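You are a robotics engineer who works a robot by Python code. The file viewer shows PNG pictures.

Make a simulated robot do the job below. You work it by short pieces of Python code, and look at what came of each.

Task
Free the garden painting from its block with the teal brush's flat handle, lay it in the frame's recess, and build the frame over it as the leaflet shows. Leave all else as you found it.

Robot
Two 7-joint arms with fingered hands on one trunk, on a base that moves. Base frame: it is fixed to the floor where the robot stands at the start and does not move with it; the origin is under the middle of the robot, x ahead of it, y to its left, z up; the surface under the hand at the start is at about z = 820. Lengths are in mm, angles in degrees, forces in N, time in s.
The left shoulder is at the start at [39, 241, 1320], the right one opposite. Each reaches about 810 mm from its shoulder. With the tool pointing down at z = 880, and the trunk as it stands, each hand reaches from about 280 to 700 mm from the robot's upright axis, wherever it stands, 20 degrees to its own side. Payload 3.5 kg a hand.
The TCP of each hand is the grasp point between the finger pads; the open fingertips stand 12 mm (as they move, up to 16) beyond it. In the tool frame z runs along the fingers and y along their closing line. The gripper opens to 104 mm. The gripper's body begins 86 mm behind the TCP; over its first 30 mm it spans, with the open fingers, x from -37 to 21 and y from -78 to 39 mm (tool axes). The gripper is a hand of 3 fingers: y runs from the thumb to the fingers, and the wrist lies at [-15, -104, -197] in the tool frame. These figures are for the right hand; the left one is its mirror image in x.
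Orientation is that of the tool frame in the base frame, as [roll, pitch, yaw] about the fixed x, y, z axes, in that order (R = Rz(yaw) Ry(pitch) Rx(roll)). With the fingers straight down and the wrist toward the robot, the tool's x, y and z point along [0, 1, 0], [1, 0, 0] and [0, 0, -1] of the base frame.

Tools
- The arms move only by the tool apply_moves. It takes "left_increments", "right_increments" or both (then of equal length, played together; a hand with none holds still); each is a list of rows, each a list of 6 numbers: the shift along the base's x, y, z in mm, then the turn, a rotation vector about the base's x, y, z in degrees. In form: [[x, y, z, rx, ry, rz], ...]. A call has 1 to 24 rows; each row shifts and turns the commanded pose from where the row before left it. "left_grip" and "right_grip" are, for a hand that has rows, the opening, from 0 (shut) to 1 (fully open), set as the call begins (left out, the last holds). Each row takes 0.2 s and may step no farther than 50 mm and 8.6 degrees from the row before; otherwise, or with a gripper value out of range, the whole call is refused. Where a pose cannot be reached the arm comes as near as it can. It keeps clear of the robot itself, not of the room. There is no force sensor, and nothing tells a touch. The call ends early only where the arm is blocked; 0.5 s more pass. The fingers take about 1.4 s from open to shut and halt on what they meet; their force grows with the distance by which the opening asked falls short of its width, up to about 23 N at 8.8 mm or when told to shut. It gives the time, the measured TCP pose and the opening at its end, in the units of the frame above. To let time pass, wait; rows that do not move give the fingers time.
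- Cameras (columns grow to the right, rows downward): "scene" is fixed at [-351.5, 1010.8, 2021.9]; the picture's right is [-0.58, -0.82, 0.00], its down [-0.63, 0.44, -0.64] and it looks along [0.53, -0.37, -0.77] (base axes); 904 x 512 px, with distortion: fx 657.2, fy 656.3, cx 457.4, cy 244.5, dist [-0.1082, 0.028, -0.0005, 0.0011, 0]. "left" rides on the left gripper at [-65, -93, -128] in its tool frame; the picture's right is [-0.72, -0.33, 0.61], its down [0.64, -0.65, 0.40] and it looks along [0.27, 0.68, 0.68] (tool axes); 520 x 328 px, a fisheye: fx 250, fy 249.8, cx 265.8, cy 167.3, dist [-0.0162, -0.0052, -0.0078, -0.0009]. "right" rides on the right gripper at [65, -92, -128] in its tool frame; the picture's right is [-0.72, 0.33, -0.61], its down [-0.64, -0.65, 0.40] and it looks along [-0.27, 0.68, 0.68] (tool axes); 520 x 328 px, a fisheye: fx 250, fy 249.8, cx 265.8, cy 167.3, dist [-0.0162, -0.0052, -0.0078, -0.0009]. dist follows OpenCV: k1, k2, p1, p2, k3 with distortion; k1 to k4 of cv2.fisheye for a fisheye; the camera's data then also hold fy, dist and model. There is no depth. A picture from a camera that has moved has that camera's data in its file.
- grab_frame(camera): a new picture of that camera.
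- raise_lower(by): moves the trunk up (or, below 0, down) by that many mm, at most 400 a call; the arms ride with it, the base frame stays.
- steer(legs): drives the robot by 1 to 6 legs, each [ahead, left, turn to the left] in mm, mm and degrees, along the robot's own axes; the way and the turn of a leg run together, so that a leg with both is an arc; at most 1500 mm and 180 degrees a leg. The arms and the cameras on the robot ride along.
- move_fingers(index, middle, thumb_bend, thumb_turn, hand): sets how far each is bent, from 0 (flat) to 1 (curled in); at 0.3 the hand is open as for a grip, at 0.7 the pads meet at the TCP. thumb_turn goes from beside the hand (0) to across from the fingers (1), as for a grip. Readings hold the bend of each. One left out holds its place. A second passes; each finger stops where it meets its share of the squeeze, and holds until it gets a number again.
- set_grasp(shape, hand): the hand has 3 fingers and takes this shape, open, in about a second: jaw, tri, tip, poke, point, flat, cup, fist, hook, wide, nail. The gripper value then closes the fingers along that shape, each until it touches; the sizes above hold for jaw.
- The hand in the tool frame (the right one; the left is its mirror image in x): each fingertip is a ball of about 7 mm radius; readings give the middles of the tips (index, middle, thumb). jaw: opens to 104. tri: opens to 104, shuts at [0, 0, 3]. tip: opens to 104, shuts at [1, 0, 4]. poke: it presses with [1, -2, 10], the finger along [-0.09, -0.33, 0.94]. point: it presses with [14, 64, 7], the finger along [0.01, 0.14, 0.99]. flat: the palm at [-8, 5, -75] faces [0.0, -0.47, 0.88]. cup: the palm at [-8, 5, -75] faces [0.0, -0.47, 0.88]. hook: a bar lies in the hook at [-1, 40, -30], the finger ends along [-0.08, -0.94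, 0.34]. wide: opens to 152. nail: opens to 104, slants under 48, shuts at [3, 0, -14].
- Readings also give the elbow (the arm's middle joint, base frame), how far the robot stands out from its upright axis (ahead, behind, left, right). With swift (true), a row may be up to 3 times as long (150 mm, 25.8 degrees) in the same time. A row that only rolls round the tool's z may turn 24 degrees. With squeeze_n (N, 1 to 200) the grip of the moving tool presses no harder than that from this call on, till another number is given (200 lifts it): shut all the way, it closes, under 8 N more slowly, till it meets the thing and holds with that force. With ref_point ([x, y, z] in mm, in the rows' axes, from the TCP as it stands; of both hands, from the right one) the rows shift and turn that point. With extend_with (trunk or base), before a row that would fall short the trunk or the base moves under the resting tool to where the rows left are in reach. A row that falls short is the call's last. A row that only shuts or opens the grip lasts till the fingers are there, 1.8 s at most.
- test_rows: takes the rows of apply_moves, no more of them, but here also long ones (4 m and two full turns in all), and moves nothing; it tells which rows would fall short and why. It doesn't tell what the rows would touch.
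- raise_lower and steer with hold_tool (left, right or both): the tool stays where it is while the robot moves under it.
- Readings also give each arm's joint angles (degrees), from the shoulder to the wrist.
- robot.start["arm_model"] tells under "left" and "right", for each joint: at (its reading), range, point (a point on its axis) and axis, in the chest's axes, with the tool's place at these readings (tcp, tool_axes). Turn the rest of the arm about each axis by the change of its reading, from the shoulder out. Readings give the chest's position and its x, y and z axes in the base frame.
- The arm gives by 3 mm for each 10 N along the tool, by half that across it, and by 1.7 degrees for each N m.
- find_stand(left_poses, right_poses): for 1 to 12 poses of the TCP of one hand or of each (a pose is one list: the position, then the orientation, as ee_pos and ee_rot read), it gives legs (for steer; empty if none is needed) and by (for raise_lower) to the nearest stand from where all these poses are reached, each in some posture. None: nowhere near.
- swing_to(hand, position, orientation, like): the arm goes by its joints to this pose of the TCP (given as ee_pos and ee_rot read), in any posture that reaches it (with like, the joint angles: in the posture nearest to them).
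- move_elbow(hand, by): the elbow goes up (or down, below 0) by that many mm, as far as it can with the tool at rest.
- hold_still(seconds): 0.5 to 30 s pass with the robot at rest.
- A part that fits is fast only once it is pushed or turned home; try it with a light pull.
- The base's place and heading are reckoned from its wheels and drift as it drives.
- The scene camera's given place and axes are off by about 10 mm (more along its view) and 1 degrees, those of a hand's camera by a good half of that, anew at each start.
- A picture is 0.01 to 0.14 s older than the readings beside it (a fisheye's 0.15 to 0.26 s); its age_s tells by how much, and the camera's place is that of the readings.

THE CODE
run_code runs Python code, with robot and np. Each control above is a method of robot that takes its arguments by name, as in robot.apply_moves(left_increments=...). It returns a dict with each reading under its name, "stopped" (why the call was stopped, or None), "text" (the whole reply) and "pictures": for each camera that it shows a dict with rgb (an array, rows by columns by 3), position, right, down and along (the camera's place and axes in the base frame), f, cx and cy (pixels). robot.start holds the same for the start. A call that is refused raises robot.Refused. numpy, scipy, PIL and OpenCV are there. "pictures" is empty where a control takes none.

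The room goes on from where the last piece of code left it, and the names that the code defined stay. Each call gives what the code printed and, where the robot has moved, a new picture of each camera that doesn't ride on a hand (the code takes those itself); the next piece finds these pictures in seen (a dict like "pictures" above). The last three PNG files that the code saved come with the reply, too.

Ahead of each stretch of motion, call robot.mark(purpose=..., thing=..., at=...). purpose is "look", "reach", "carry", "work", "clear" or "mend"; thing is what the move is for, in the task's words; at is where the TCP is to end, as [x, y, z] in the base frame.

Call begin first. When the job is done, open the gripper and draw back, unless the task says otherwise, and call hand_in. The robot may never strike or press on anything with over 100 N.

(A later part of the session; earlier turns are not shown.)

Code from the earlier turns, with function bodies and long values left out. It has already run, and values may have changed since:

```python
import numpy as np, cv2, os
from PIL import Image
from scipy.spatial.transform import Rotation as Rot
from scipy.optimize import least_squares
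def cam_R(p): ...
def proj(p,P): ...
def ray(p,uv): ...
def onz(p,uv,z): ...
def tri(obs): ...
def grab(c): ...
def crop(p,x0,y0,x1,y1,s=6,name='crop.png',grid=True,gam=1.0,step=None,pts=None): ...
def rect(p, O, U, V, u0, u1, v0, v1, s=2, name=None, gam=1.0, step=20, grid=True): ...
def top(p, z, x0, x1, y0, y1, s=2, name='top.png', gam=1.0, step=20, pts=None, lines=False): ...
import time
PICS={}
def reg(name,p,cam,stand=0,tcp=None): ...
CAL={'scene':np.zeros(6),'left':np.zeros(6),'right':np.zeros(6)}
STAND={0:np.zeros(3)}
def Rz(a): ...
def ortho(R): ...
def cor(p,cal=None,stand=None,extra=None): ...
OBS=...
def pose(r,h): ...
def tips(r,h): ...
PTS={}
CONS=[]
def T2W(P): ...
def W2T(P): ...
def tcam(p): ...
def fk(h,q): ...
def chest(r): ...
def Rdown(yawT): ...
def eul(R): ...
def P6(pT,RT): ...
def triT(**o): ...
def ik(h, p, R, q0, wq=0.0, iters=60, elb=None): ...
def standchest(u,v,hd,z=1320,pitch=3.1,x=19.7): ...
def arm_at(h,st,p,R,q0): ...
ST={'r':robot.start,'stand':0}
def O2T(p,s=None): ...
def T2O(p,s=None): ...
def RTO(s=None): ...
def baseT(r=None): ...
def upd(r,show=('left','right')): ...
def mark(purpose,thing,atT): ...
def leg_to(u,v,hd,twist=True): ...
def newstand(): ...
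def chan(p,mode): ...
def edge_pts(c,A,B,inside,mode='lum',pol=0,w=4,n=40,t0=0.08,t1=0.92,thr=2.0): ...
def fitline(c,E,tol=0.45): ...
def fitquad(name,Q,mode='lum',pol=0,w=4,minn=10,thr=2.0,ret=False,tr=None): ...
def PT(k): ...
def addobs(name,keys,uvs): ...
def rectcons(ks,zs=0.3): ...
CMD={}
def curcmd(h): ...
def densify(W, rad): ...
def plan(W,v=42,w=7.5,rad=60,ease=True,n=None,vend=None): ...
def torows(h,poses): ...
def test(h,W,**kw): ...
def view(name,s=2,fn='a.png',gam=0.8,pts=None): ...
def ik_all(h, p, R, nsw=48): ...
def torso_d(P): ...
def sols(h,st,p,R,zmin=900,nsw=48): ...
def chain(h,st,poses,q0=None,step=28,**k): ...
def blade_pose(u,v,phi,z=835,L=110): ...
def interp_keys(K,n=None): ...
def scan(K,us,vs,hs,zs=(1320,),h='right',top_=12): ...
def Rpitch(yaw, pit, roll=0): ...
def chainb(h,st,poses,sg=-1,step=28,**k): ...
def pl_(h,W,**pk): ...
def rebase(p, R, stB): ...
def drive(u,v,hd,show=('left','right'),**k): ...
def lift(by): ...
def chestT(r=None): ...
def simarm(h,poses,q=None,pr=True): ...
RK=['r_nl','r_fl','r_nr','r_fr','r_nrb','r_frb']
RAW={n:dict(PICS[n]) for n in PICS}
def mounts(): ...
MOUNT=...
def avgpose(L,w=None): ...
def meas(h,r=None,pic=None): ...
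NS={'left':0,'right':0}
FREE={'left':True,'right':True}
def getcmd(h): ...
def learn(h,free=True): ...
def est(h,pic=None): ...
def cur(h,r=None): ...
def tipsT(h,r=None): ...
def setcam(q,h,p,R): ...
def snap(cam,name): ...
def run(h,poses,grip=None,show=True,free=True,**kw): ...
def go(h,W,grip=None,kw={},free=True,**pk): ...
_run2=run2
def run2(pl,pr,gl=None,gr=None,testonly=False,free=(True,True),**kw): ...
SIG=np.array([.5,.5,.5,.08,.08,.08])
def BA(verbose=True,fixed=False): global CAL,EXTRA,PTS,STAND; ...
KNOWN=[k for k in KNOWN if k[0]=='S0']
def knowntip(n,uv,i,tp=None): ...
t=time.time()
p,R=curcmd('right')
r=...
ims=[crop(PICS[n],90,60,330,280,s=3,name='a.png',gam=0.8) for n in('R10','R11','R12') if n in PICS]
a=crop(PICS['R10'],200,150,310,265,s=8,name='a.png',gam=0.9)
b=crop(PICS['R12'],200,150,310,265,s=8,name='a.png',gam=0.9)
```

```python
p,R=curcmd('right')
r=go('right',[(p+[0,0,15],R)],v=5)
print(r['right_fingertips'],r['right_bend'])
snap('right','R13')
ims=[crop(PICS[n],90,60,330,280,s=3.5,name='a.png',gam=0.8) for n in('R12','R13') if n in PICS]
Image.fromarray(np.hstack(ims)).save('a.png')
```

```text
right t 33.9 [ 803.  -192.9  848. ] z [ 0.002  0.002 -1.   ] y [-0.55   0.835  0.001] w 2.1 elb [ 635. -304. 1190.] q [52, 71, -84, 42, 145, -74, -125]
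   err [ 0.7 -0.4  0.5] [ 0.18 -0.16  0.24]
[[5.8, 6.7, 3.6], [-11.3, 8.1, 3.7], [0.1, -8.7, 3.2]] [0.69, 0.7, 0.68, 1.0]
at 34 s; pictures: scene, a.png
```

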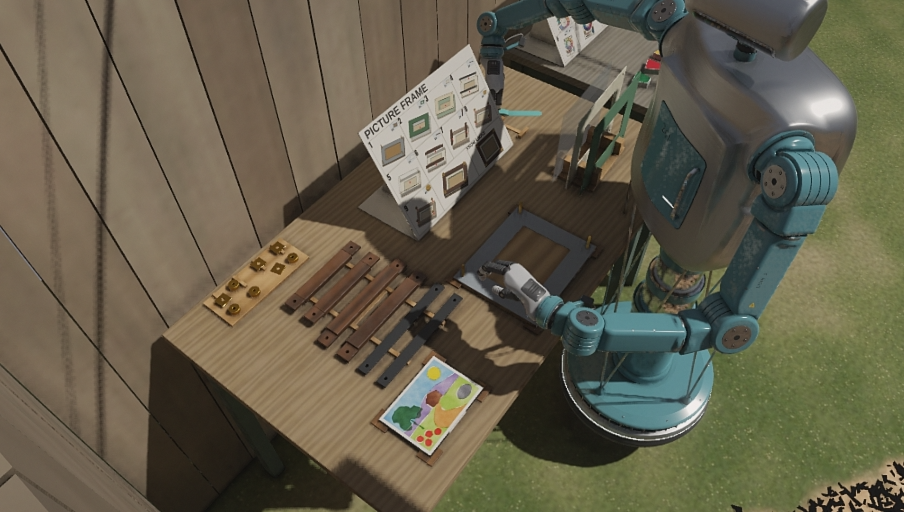

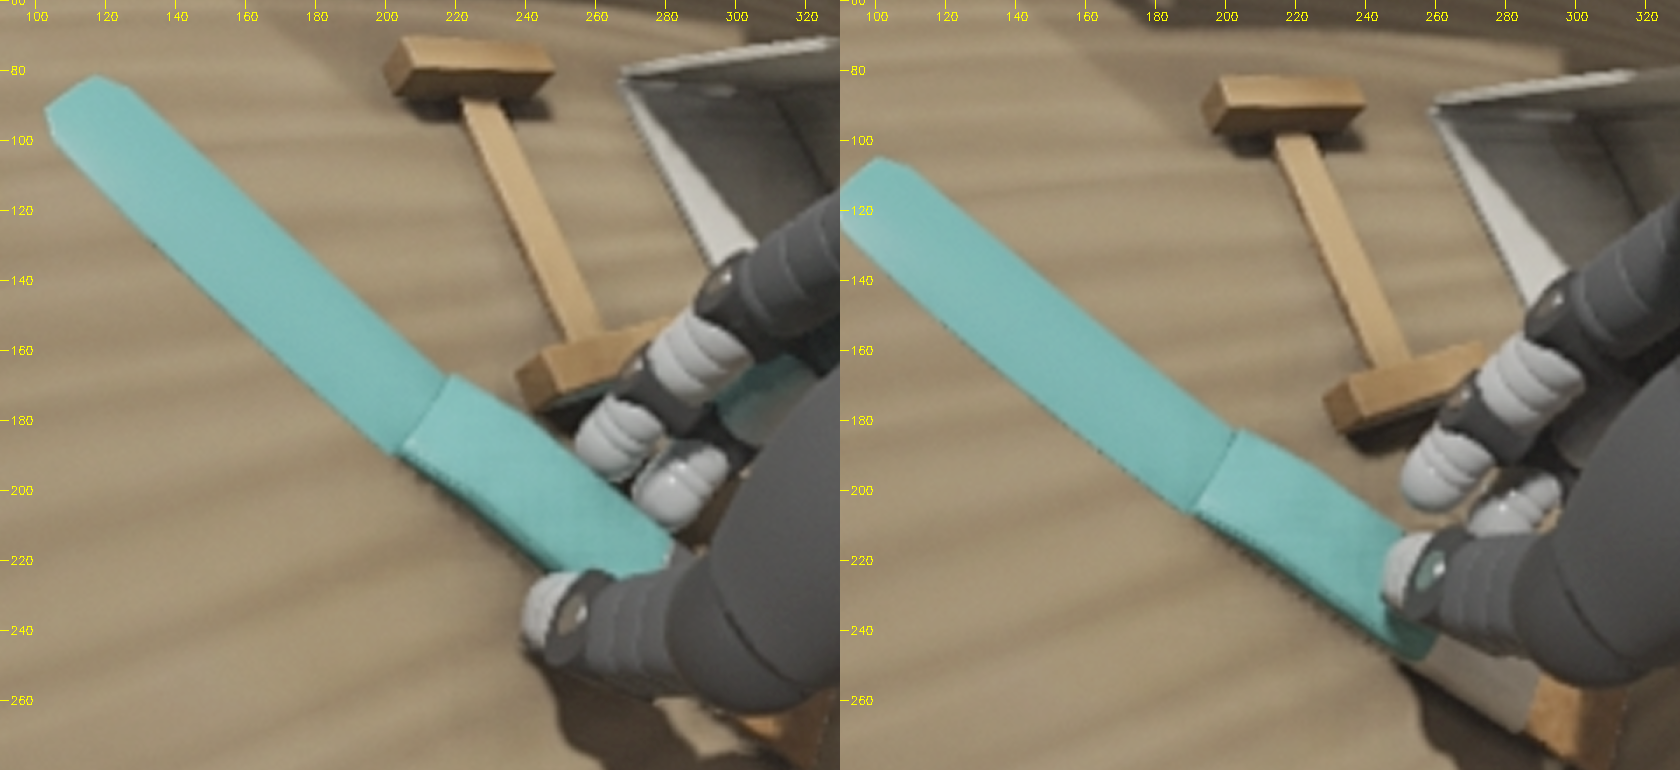

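```python
snap('right','R14')
def brushview(n,tip,ang,z,s=6):
    a=np.array([np.cos(np.radians(ang)),np.sin(np.radians(ang)),0]); y=np.array([-a[1],a[0],0])
    c=tcam(n); O=np.array([tip[0],tip[1],z]); im=rect(c,O,a,-y,-10,225,-28,28,s,gam=0.8)
    for t in range(0,221,10): cv2.line(im,((t+10)*s,0),((t+10)*s,8),(255,255,0)); cv2.putText(im,str(t),((t+10)*s-8,20),0,0.35,(255,255,0))
    for t in range(-25,26,5): cv2.line(im,(0,(28-t)*s),(8,(28-t)*s),(255,255,0)); cv2.putText(im,str(t),(10,(28-t)*s+4),0,0.35,(255,255,0))
    d=c['position']-O; print(n,'cam',round(d@a),round(d@y),round(d[2])); return im
t=onz(tcam('R10'),[(117,82),(102.3,93)],823).mean(0)
ims=[brushview('R10',t,33.2,823),brushview('R12',t,33.2,823),brushview('R14',t,33.2,823),brushview('R6',t,33.2,823)]
Image.fromarray(np.vstack(ims)).save('a.png')
ims=[brushview('R4',[635,-167.4],0,832.5),brushview('R5',[635,-167.4],0,832.5),brushview('R2',[635,-167.4],0,832.5),brushview('R0',[635,-167.4],0,832.5)]
Image.fromarray(np.vstack(ims)).save('b.png')
```

```text
R10 cam 71 -91 133
R12 cam 71 -91 133
R14 cam 70 -92 149
R6 cam 6 383 411
R4 cam 44 -89 128
R5 cam 44 -89 128
R2 cam 55 -119 261
R0 cam -260 147 450
at 34 s; pictures: a.png, b.png
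```

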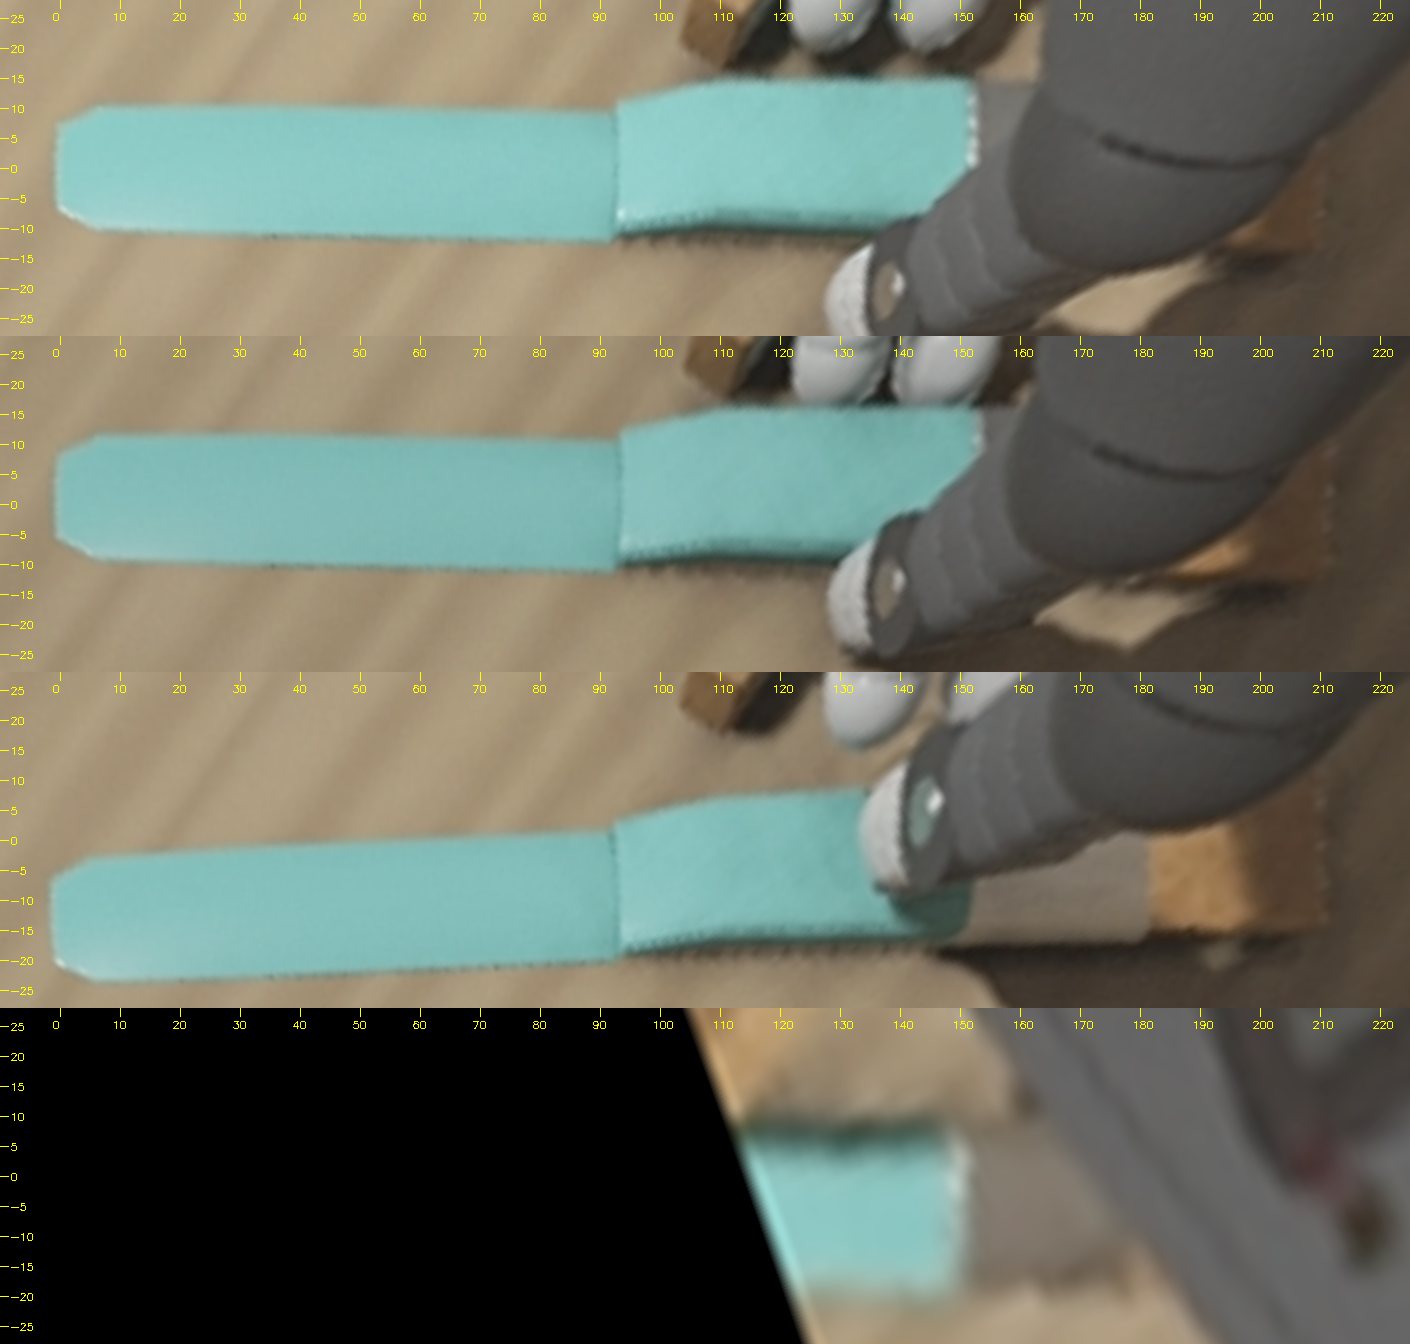

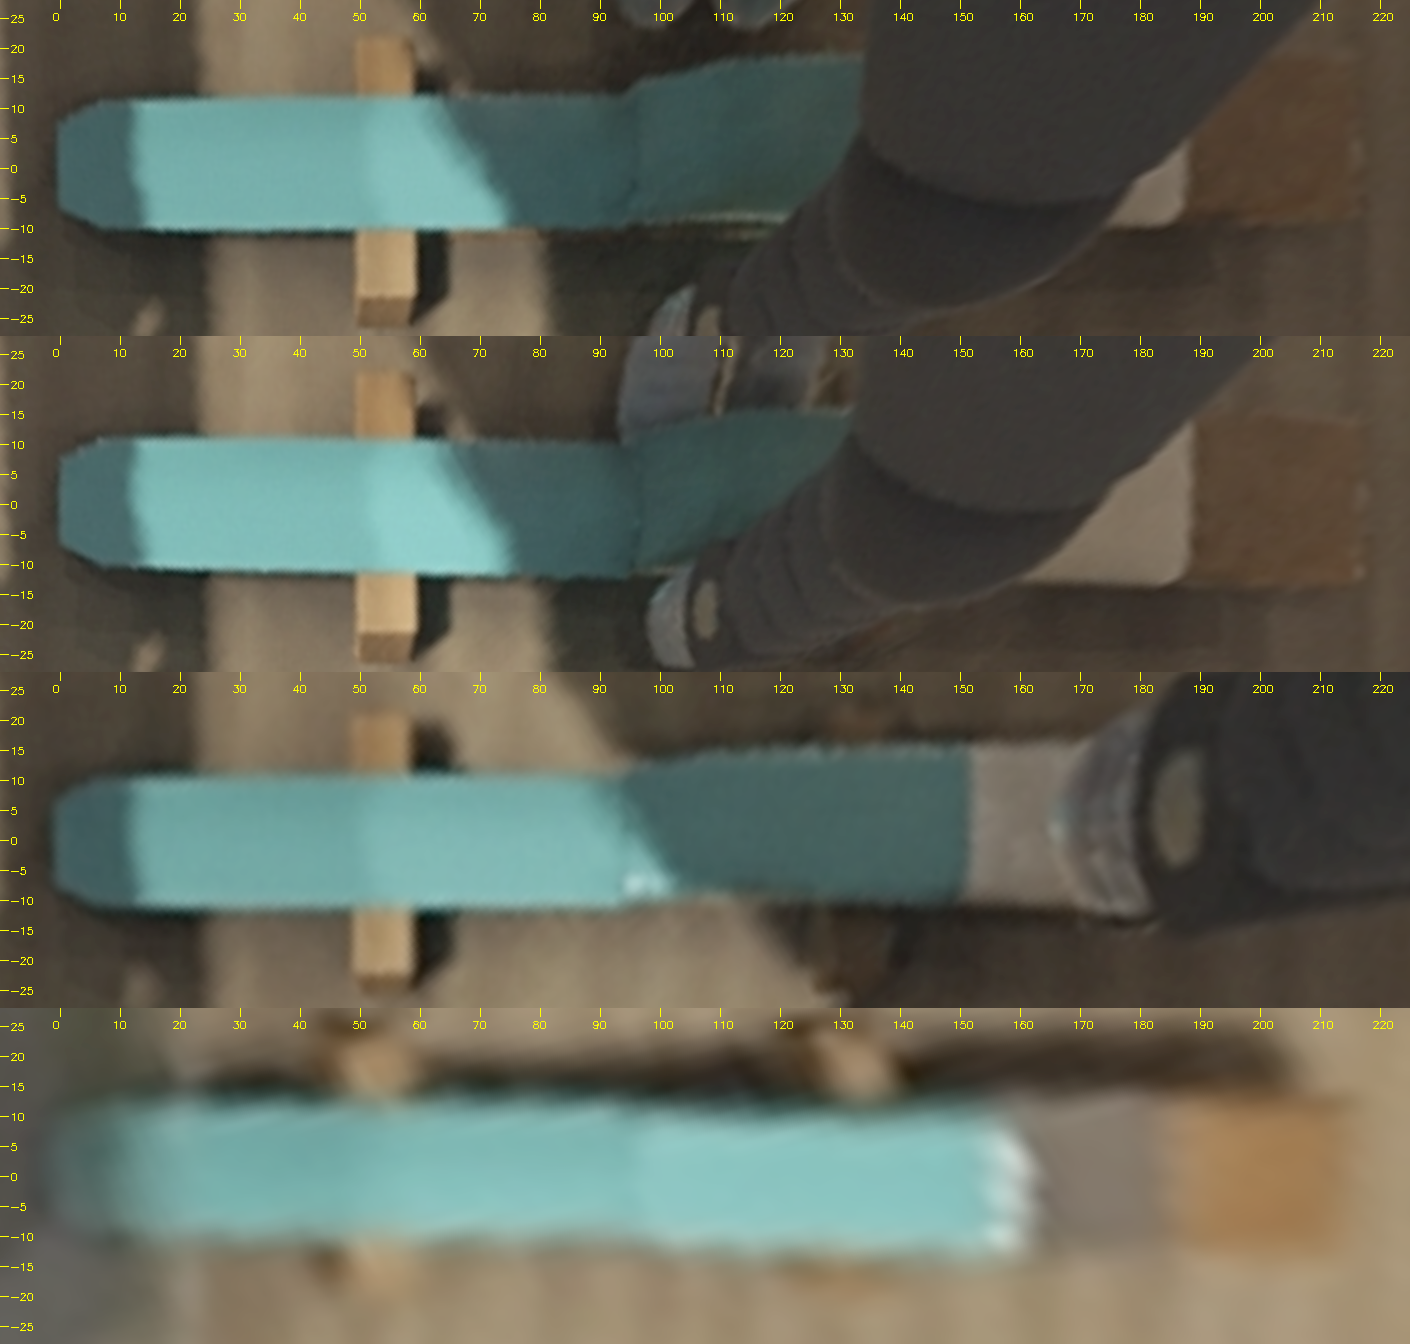

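```python
def patches(items,s=10,r=11,gam=0.8,cols=6,name='a.png'):
    ims=[]
    for n,k,uv in items:
        x,y=int(round(uv[0])),int(round(uv[1])); im=crop(PICS[n],x-r,y-r,x+r,y+r,s=s,name='tmp.jpg',gam=gam,step=5,pts=[uv]); cv2.putText(im,f'{n} {k}',(40,2*r*s-6),0,0.45,(255,255,255),1); ims.append(im)
    while len(ims)%cols: ims.append(np.zeros_like(ims[0]))
    Image.fromarray(np.vstack([np.hstack(ims[i:i+cols]) for i in range(0,len(ims),cols)])).save(name)
crop(PICS['R10'],190,60,260,100,s=14,name='a.png',gam=0.8,step=5,pts=proj(tcam('R10'),[PT(k) for k in RK]))
crop(PICS['R14'],185,70,255,110,s=14,name='b.png',gam=0.8,step=5,pts=proj(tcam('R14'),[PT(k) for k in RK]))
crop(PICS['R4'],160,130,240,210,s=12,name='c.png',gam=0.8,step=5,pts=proj(tcam('R4'),[PT(k) for k in RK]))
```

```text
at 34 s; pictures: a.png, b.png, c.png
```

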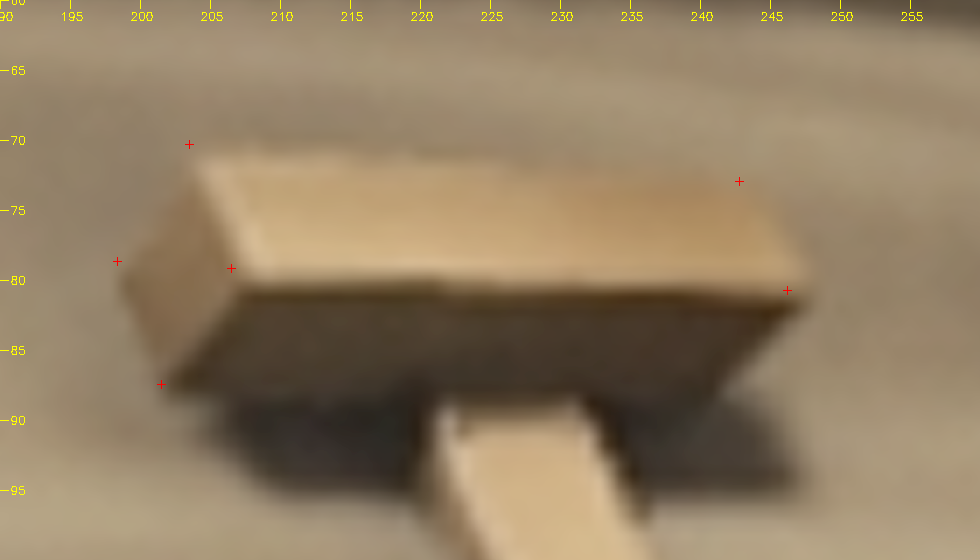

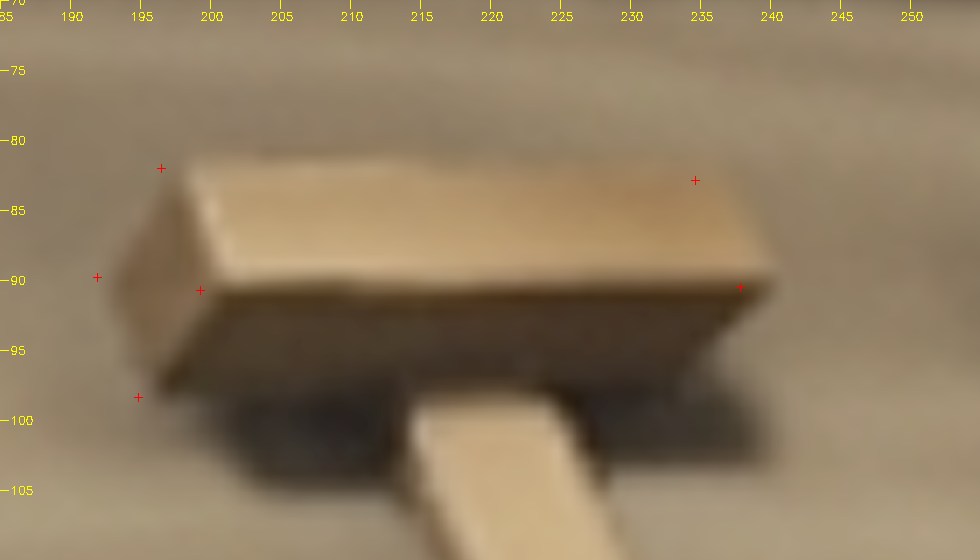

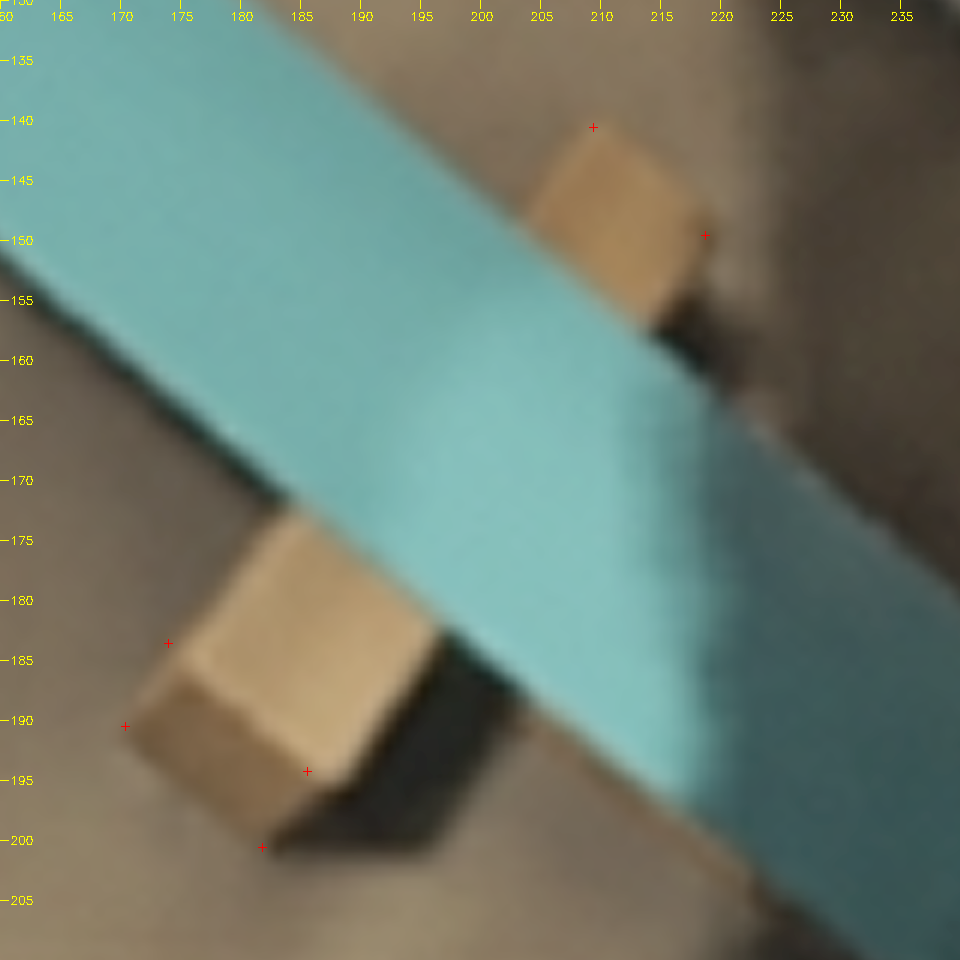

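```python
a=np.array([np.cos(np.radians(33.2)),np.sin(np.radians(33.2)),0]); yv=np.array([-a[1],a[0],0])
G=t+127.9*a-6.3*yv; print(G)
Rg=Rdown(125.6)
go('right',[([G[0],G[1],848],Rg)],grip=0.33,n=3,ease=False)
go('right',[([G[0],G[1],828],Rg)],v=6,free=False)
print(O2T(meas('right')[0]),ST['r']['right_fingertips'],ST['r']['right_bend'])
snap('right','R15'); print(cur('right')[0], O2T(PICS['R15']['tcp'][0]))
crop(PICS['R15'],90,60,330,280,s=5,name='a.png',gam=0.8,pts=proj(tcam('R15'),[PT(k) for k in RK]))
```

```text
[ 801.78985709 -198.61119735  823.        ]
right t 35.0 [ 802.  -198.3  847.7] z [ 0.002  0.001 -1.   ] y [-0.58   0.814 -0.   ] w 33.8 elb [ 635. -299. 1186.] q [52, 70, -84, 40, 144, -76, -127]
   err [ 0.4  0.4 -0.5] [ 0.12 -0.21 -0.2 ]
right t 36.3 [ 802.1 -197.8  832.2] z [ 0.003  0.004 -1.   ] y [-0.579  0.815  0.001] w 34.3 elb [ 633. -283. 1172.] q [50, 66, -83, 33, 145, -78, -130]
   err [0.3 0.8 4.2] [ 0.23 -0.17 -0.22]
[ 802.11748168 -197.83797761  832.16103028] [[5.5, 24.1, 4.4], [-10.5, 24.0, 4.6], [-0.5, -25.1, 3.5]] [0.57, 0.57, 0.57, 1.0]
[ 802.11748168 -197.83797761  832.16103028] [ 802.12983076 -197.96360945  831.78635718]
at 36 s; pictures: scene, a.png
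```

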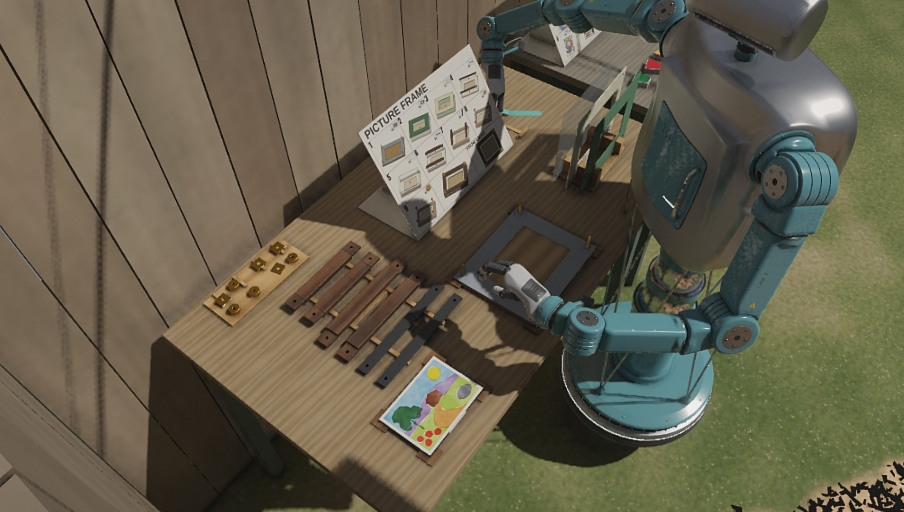

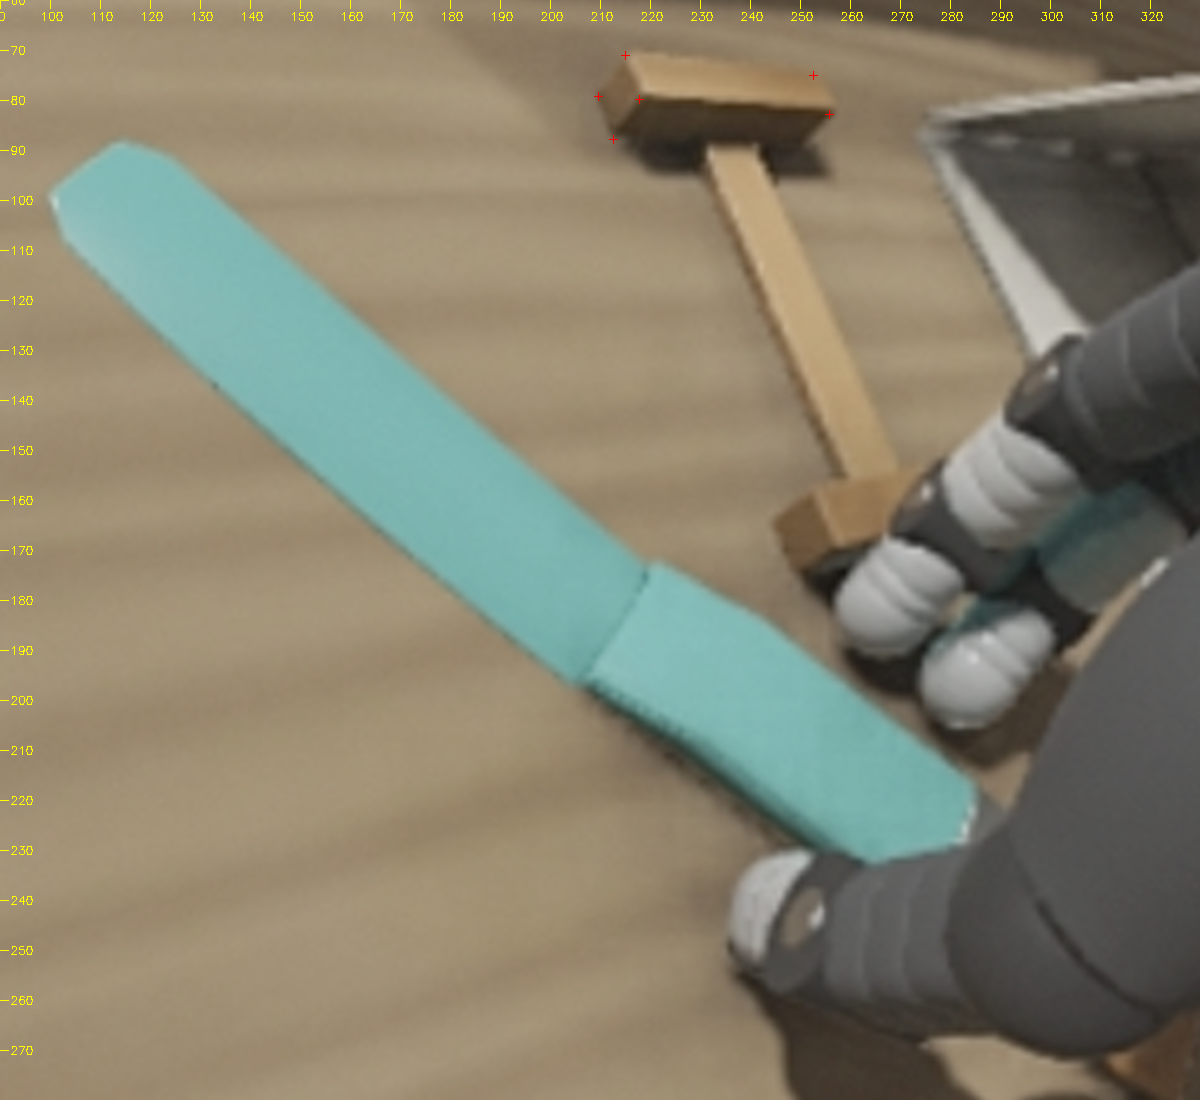

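```python
def hcam(n):
    q=cor(n); P=PICS[n]; s=STAND[P['stand']]; p,R=P['tcp']; p=Rz(s[2])@p+[s[0],s[1],0]; R=Rz(s[2])@R
    q=dict(q); q['position']=R.T@(q['position']-p)
    for k in('right','down','along'): q[k]=R.T@q[k]
    return q
def onx(c,uv,x):
    D=ray(c,uv); return c['position']+D*((x-c['position'][0])/D[:,0])[:,None]
c=hcam('R15'); print(c['position'])
for x in(12,14): print(x,onx(c,[(274,159),(298,135)],x).round(1),onx(c,[(266,182)],6).round(1))
for x in(7,9): print(onx(c,[(250.5,243)],x).round(1))
crop(PICS['R8'],330,0,380,45,s=16,name='a.png',gam=0.7)
crop(PICS['R7'],20,0,110,65,s=12,name='b.png',gam=0.7)
crop(PICS['R6'],20,0,110,65,s=12,name='c.png',gam=0.7)
```

```text
[  61.91348868  -89.69937423 -124.07386859]
12 [[ 12.   39.5  -4.8]
 [ 12.   52.8 -25.6]] [[ 6.  25.4  4.3]]
14 [[ 14.   34.3  -9.5]
 [ 14.   47.1 -29.6]] [[ 6.  25.4  4.3]]
[[  7.  -32.  -14.2]]
[[  9.  -34.1 -18.2]]
at 36 s; pictures: a.png, b.png, c.png
```

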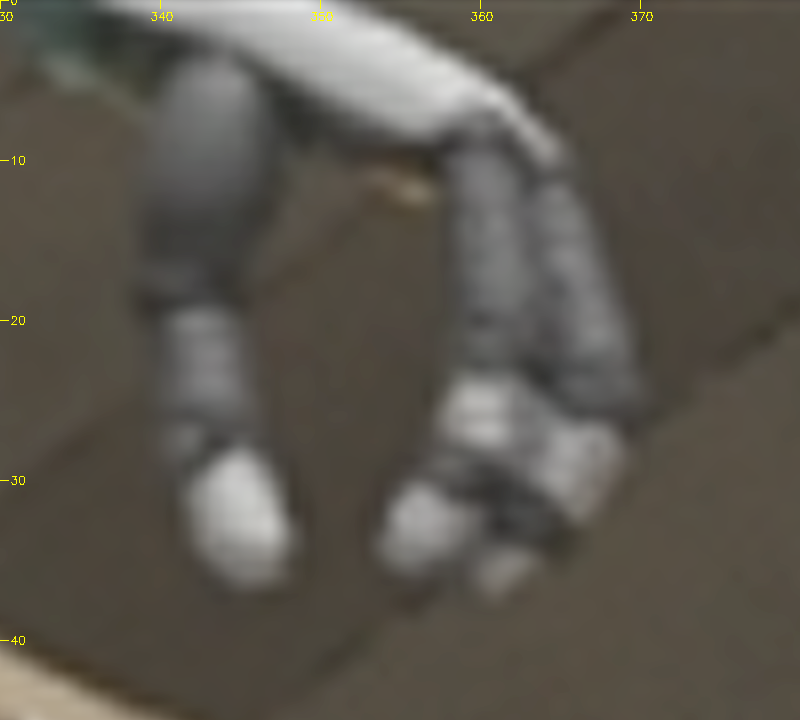

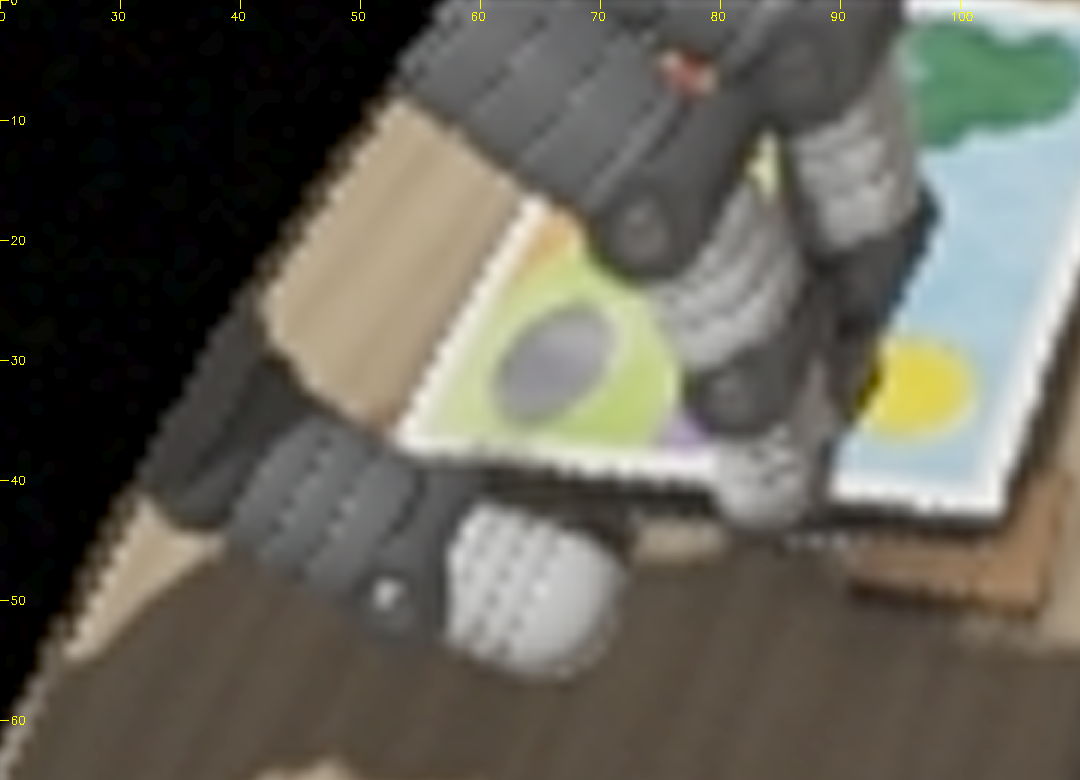

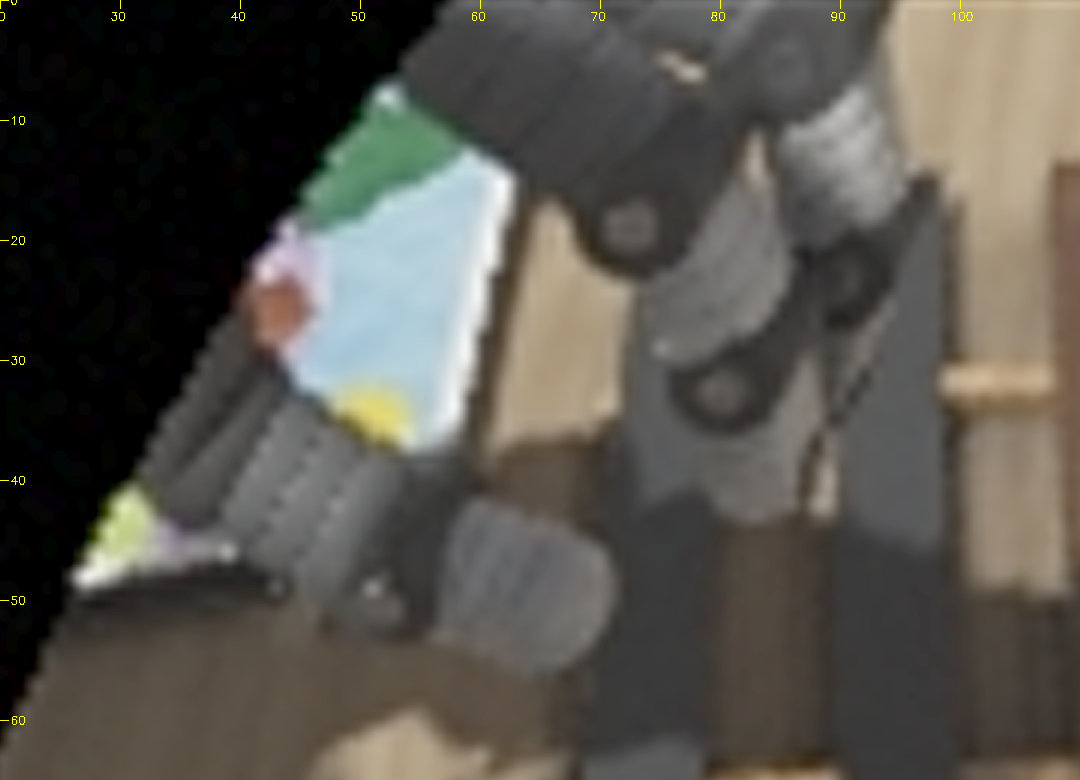

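```python
p,R=curcmd('right'); p[2]=831.7
run('right',[(p,R)],free=False,show=False)
r=run('right',[(p,R)],grip=0.0,free=False,squeeze_n=3)
print(r['right_fingertips'],r['right_bend'])
snap('right','R16')
r=go('right',[(p+[0,0,10],R)],v=5)
print(r['right_fingertips'],r['right_bend'])
snap('right','R17')
ims=[crop(PICS[n],90,60,330,280,s=3.5,name='a.png',gam=0.8) for n in('R16','R17') if n in PICS]
Image.fromarray(np.hstack(ims)).save('a.png')
```

```text
right t 37.5 [ 801.9 -200.   831.9] z [ 0.003  0.002 -1.   ] y [-0.58   0.814 -0.   ] w 19.7 elb [ 635. -293. 1174.] q [50, 67, -83, 35, 144, -78, -130]
   err [ 0.1 -1.4  0.2] [ 0.1  -0.16 -0.12]
[[7.2, 18.1, 4.1], [-10.8, 17.4, 4.7], [-0.3, -18.2, 3.4]] [0.62, 0.63, 0.62, 1.0]
right t 38.6 [ 802.8 -198.1  841.4] z [ 0.002  0.002 -1.   ] y [-0.58   0.815  0.   ] w 18.1 elb [ 634. -297. 1182.] q [50, 69, -83, 38, 144, -77, -128]
   err [ 1.5  0.8 -0.4] [ 0.15 -0.19 -0.23]
[[6.2, 15.2, 3.8], [-11.4, 16.1, 3.8], [0.4, -17.9, 3.0]] [0.63, 0.64, 0.62, 1.0]
at 39 s; pictures: scene, a.png
```

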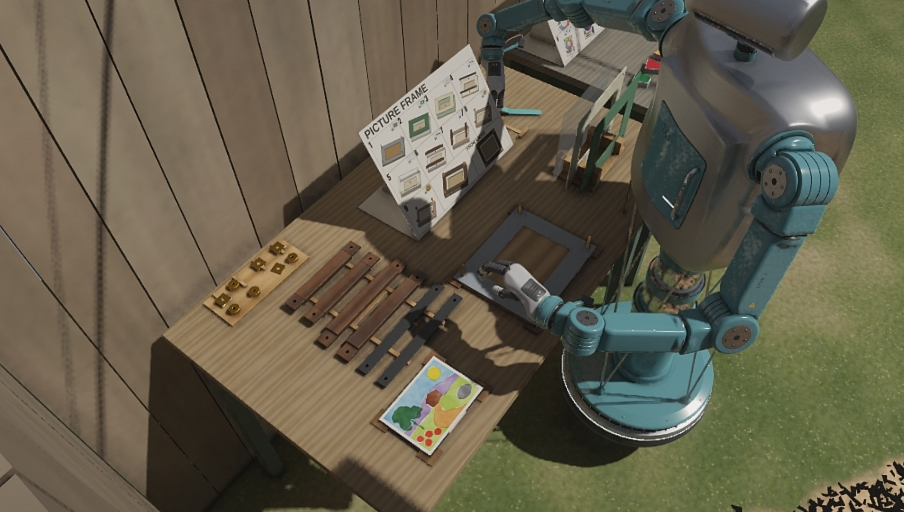

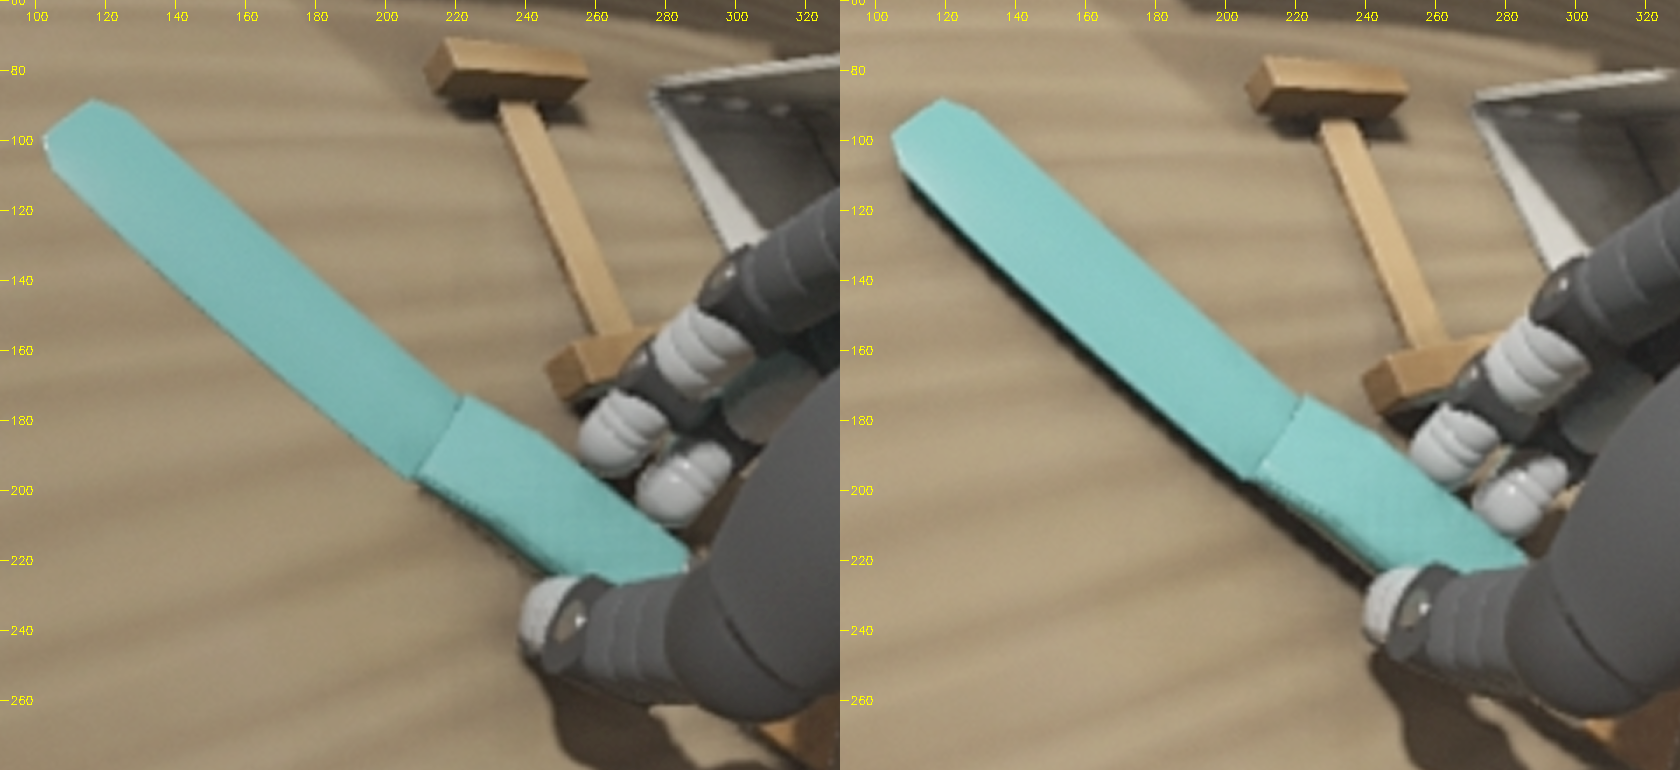

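```python
snap('right','R18')
r=robot.hold_still(seconds=2); upd(r,('right',)); print(r['right_fingertips'],r['right_bend'])
snap('right','R19')
ims=[crop(PICS[n],90,70,310,260,s=4,name='a.png',gam=0.8) for n in('R18','R19') if n in PICS]
Image.fromarray(np.hstack(ims)).save('a.png')
d=np.abs(PICS['R19']['rgb'].astype(int)-PICS['R17']['rgb'].astype(int)).astype('u1'); crop(np.clip(d.astype(int)*4,0,255).astype('u1'),90,70,310,260,s=4,name='b.png')
```

```text
right t 40.6 [ 802.6 -198.1  841.4] z [ 0.002  0.002 -1.   ] y [-0.581  0.814  0.   ] w 18.1 elb [ 634. -297. 1182.] q [50, 69, -83, 38, 144, -77, -128]
[[6.2, 15.2, 3.8], [-11.4, 16.1, 3.8], [0.4, -17.9, 3.0]] [0.63, 0.64, 0.62, 1.0]
at 41 s; pictures: scene, a.png, b.png
```

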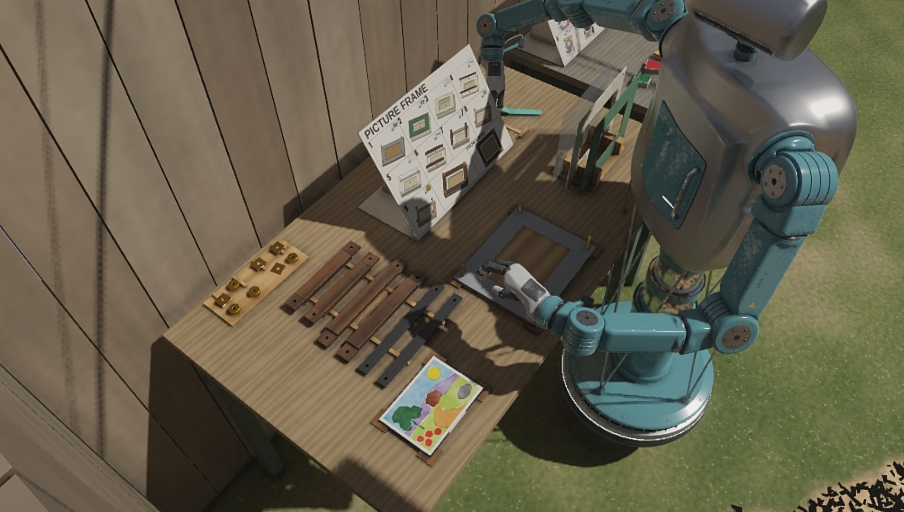

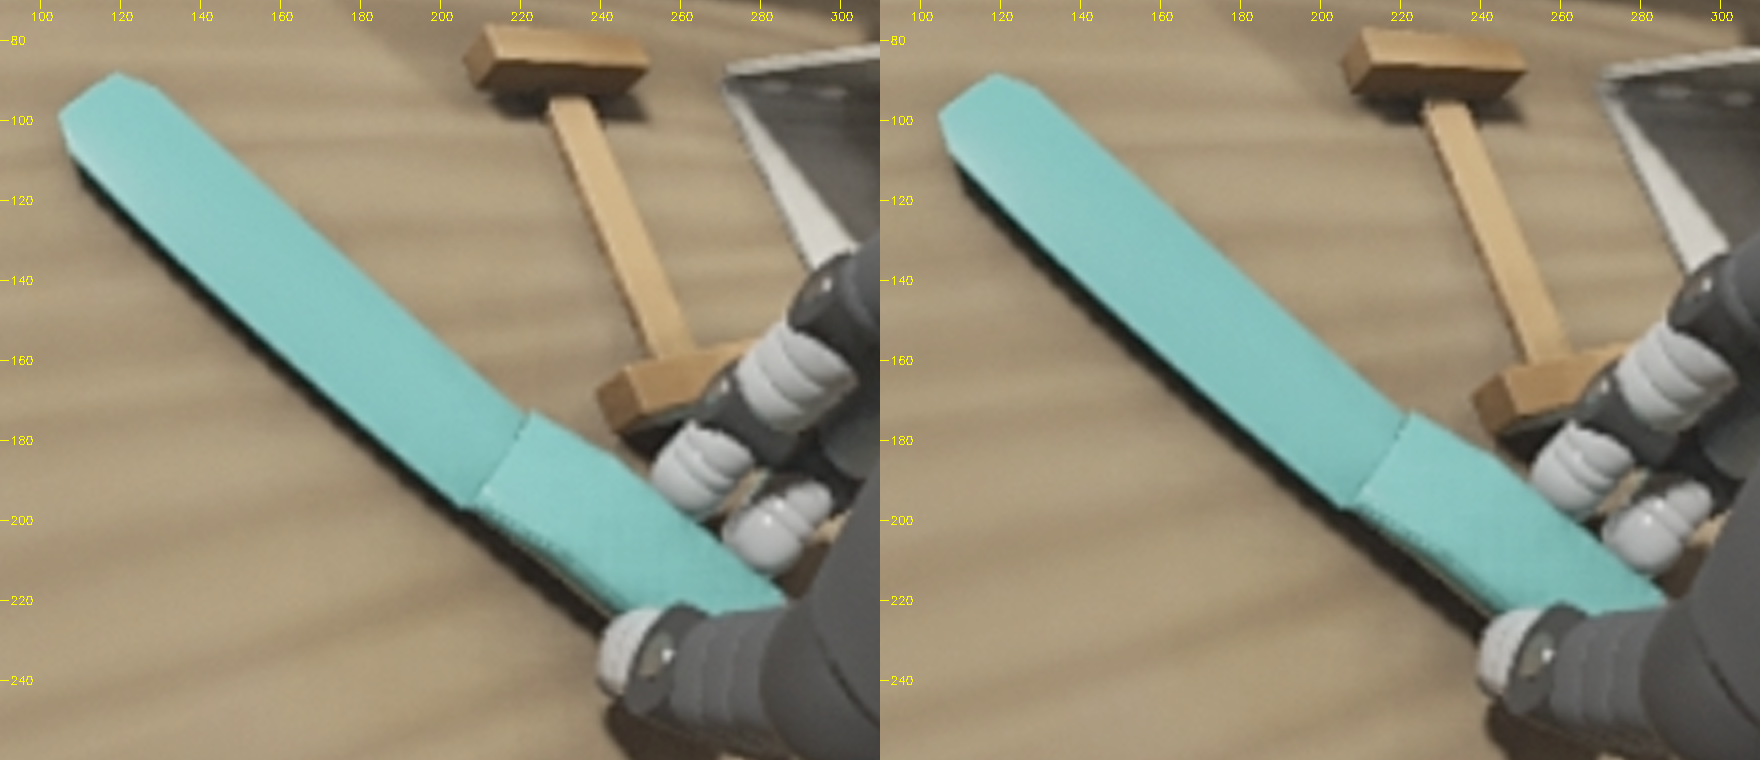

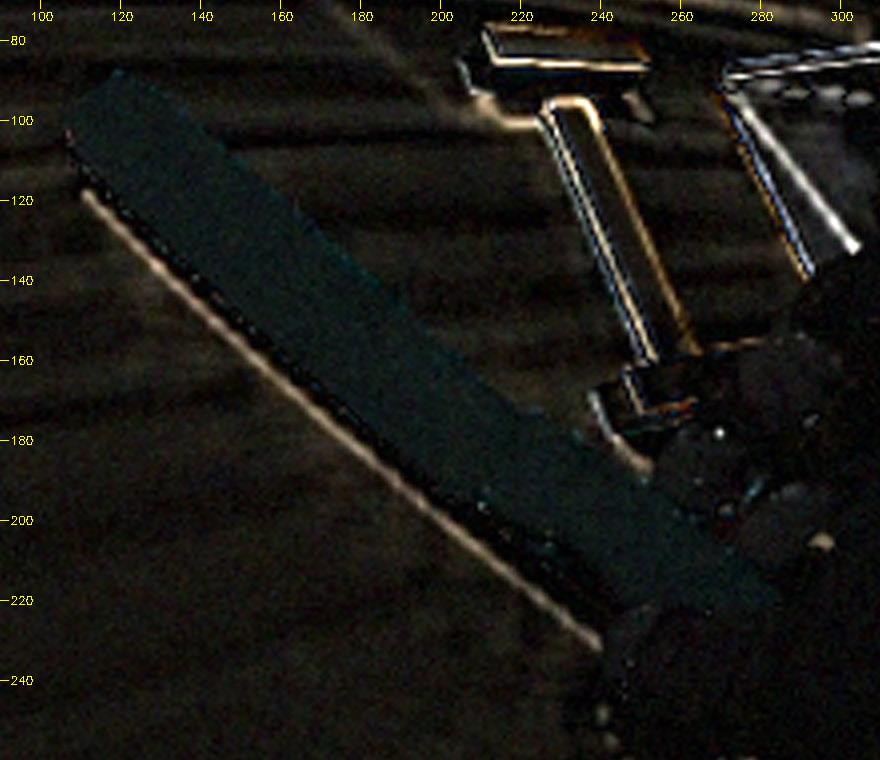

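```python
def snap(cam,name,wait=0.3):
    if wait and ST.get('waited')!=ST['r']['time']: time.sleep(wait); ST['waited']=ST['r']['time']
    p=grab(cam); q=reg(name,p,cam,ST['stand'])
    if cam!='scene':
        RAW[name]=dict(q); RAW[name]['tcp']=pose(ST['r'],cam); setcam(q,cam,*est(cam,p)); q['tips']=np.array(ST['r'][cam+'_fingertips'])
    return q
def bladefit(n,z0=10.4,x0=128,y0=0,ang=0,w=7,t=(12,88)):
    c=hcam(n); d=np.array([np.cos(np.radians(ang)),np.sin(np.radians(ang)),0]); e=np.array([-d[1],d[0],0]); T=np.array([x0,y0,z0]); out=[]
    for sg in(1,-1):
        E=edge_pts(c,T-t[0]*d+sg*11*e,T-t[1]*d+sg*11*e,T-50*d,'gr',1,w=w,t0=0,t1=1); nrm,inl,rms=fitline(c,E); P=onz(c,E[inl],z0)
        k=np.polyfit(P[:,0],P[:,1],1); out.append(k)
    E=edge_pts(c,T+6*e,T-6*e,T-50*d,'gr',1,w=w,n=10,t0=0,t1=1); xt=np.median(onz(c,E,z0)[:,0]) if len(E) else np.nan
    k=(out[0]+out[1])/2
    print(n,'tip x %.1f y %.1f'%(xt,np.polyval(k,xt)),'ang %.2f'%np.degrees(np.arctan(k[0])),'width tip %.2f root %.2f'%(np.polyval(out[0]-out[1],x0-15),np.polyval(out[0]-out[1],x0-85)),'y at TCP %.1f'%k[1])
    return xt,np.polyval(k,xt),np.degrees(np.arctan(k[0]))
bladefit('R15');bladefit('R16'); b=bladefit('R19'); bladefit('R4',z0=4.5,x0=110)
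```

```text
R15 tip x 131.1 y -2.4 ang -0.51 width tip 21.85 root 22.15 y at TCP -1.3
R16 tip x 129.9 y -1.5 ang -0.47 width tip 21.80 root 22.19 y at TCP -0.4
R19 tip x 129.1 y -0.5 ang 0.64 width tip 22.89 root 23.50 y at TCP -2.0
R4 tip x 106.9 y -0.8 ang -0.96 width tip 23.37 root 22.99 y at TCP 1.0
at 41 s; pictures: none, as the robot has not moved
```

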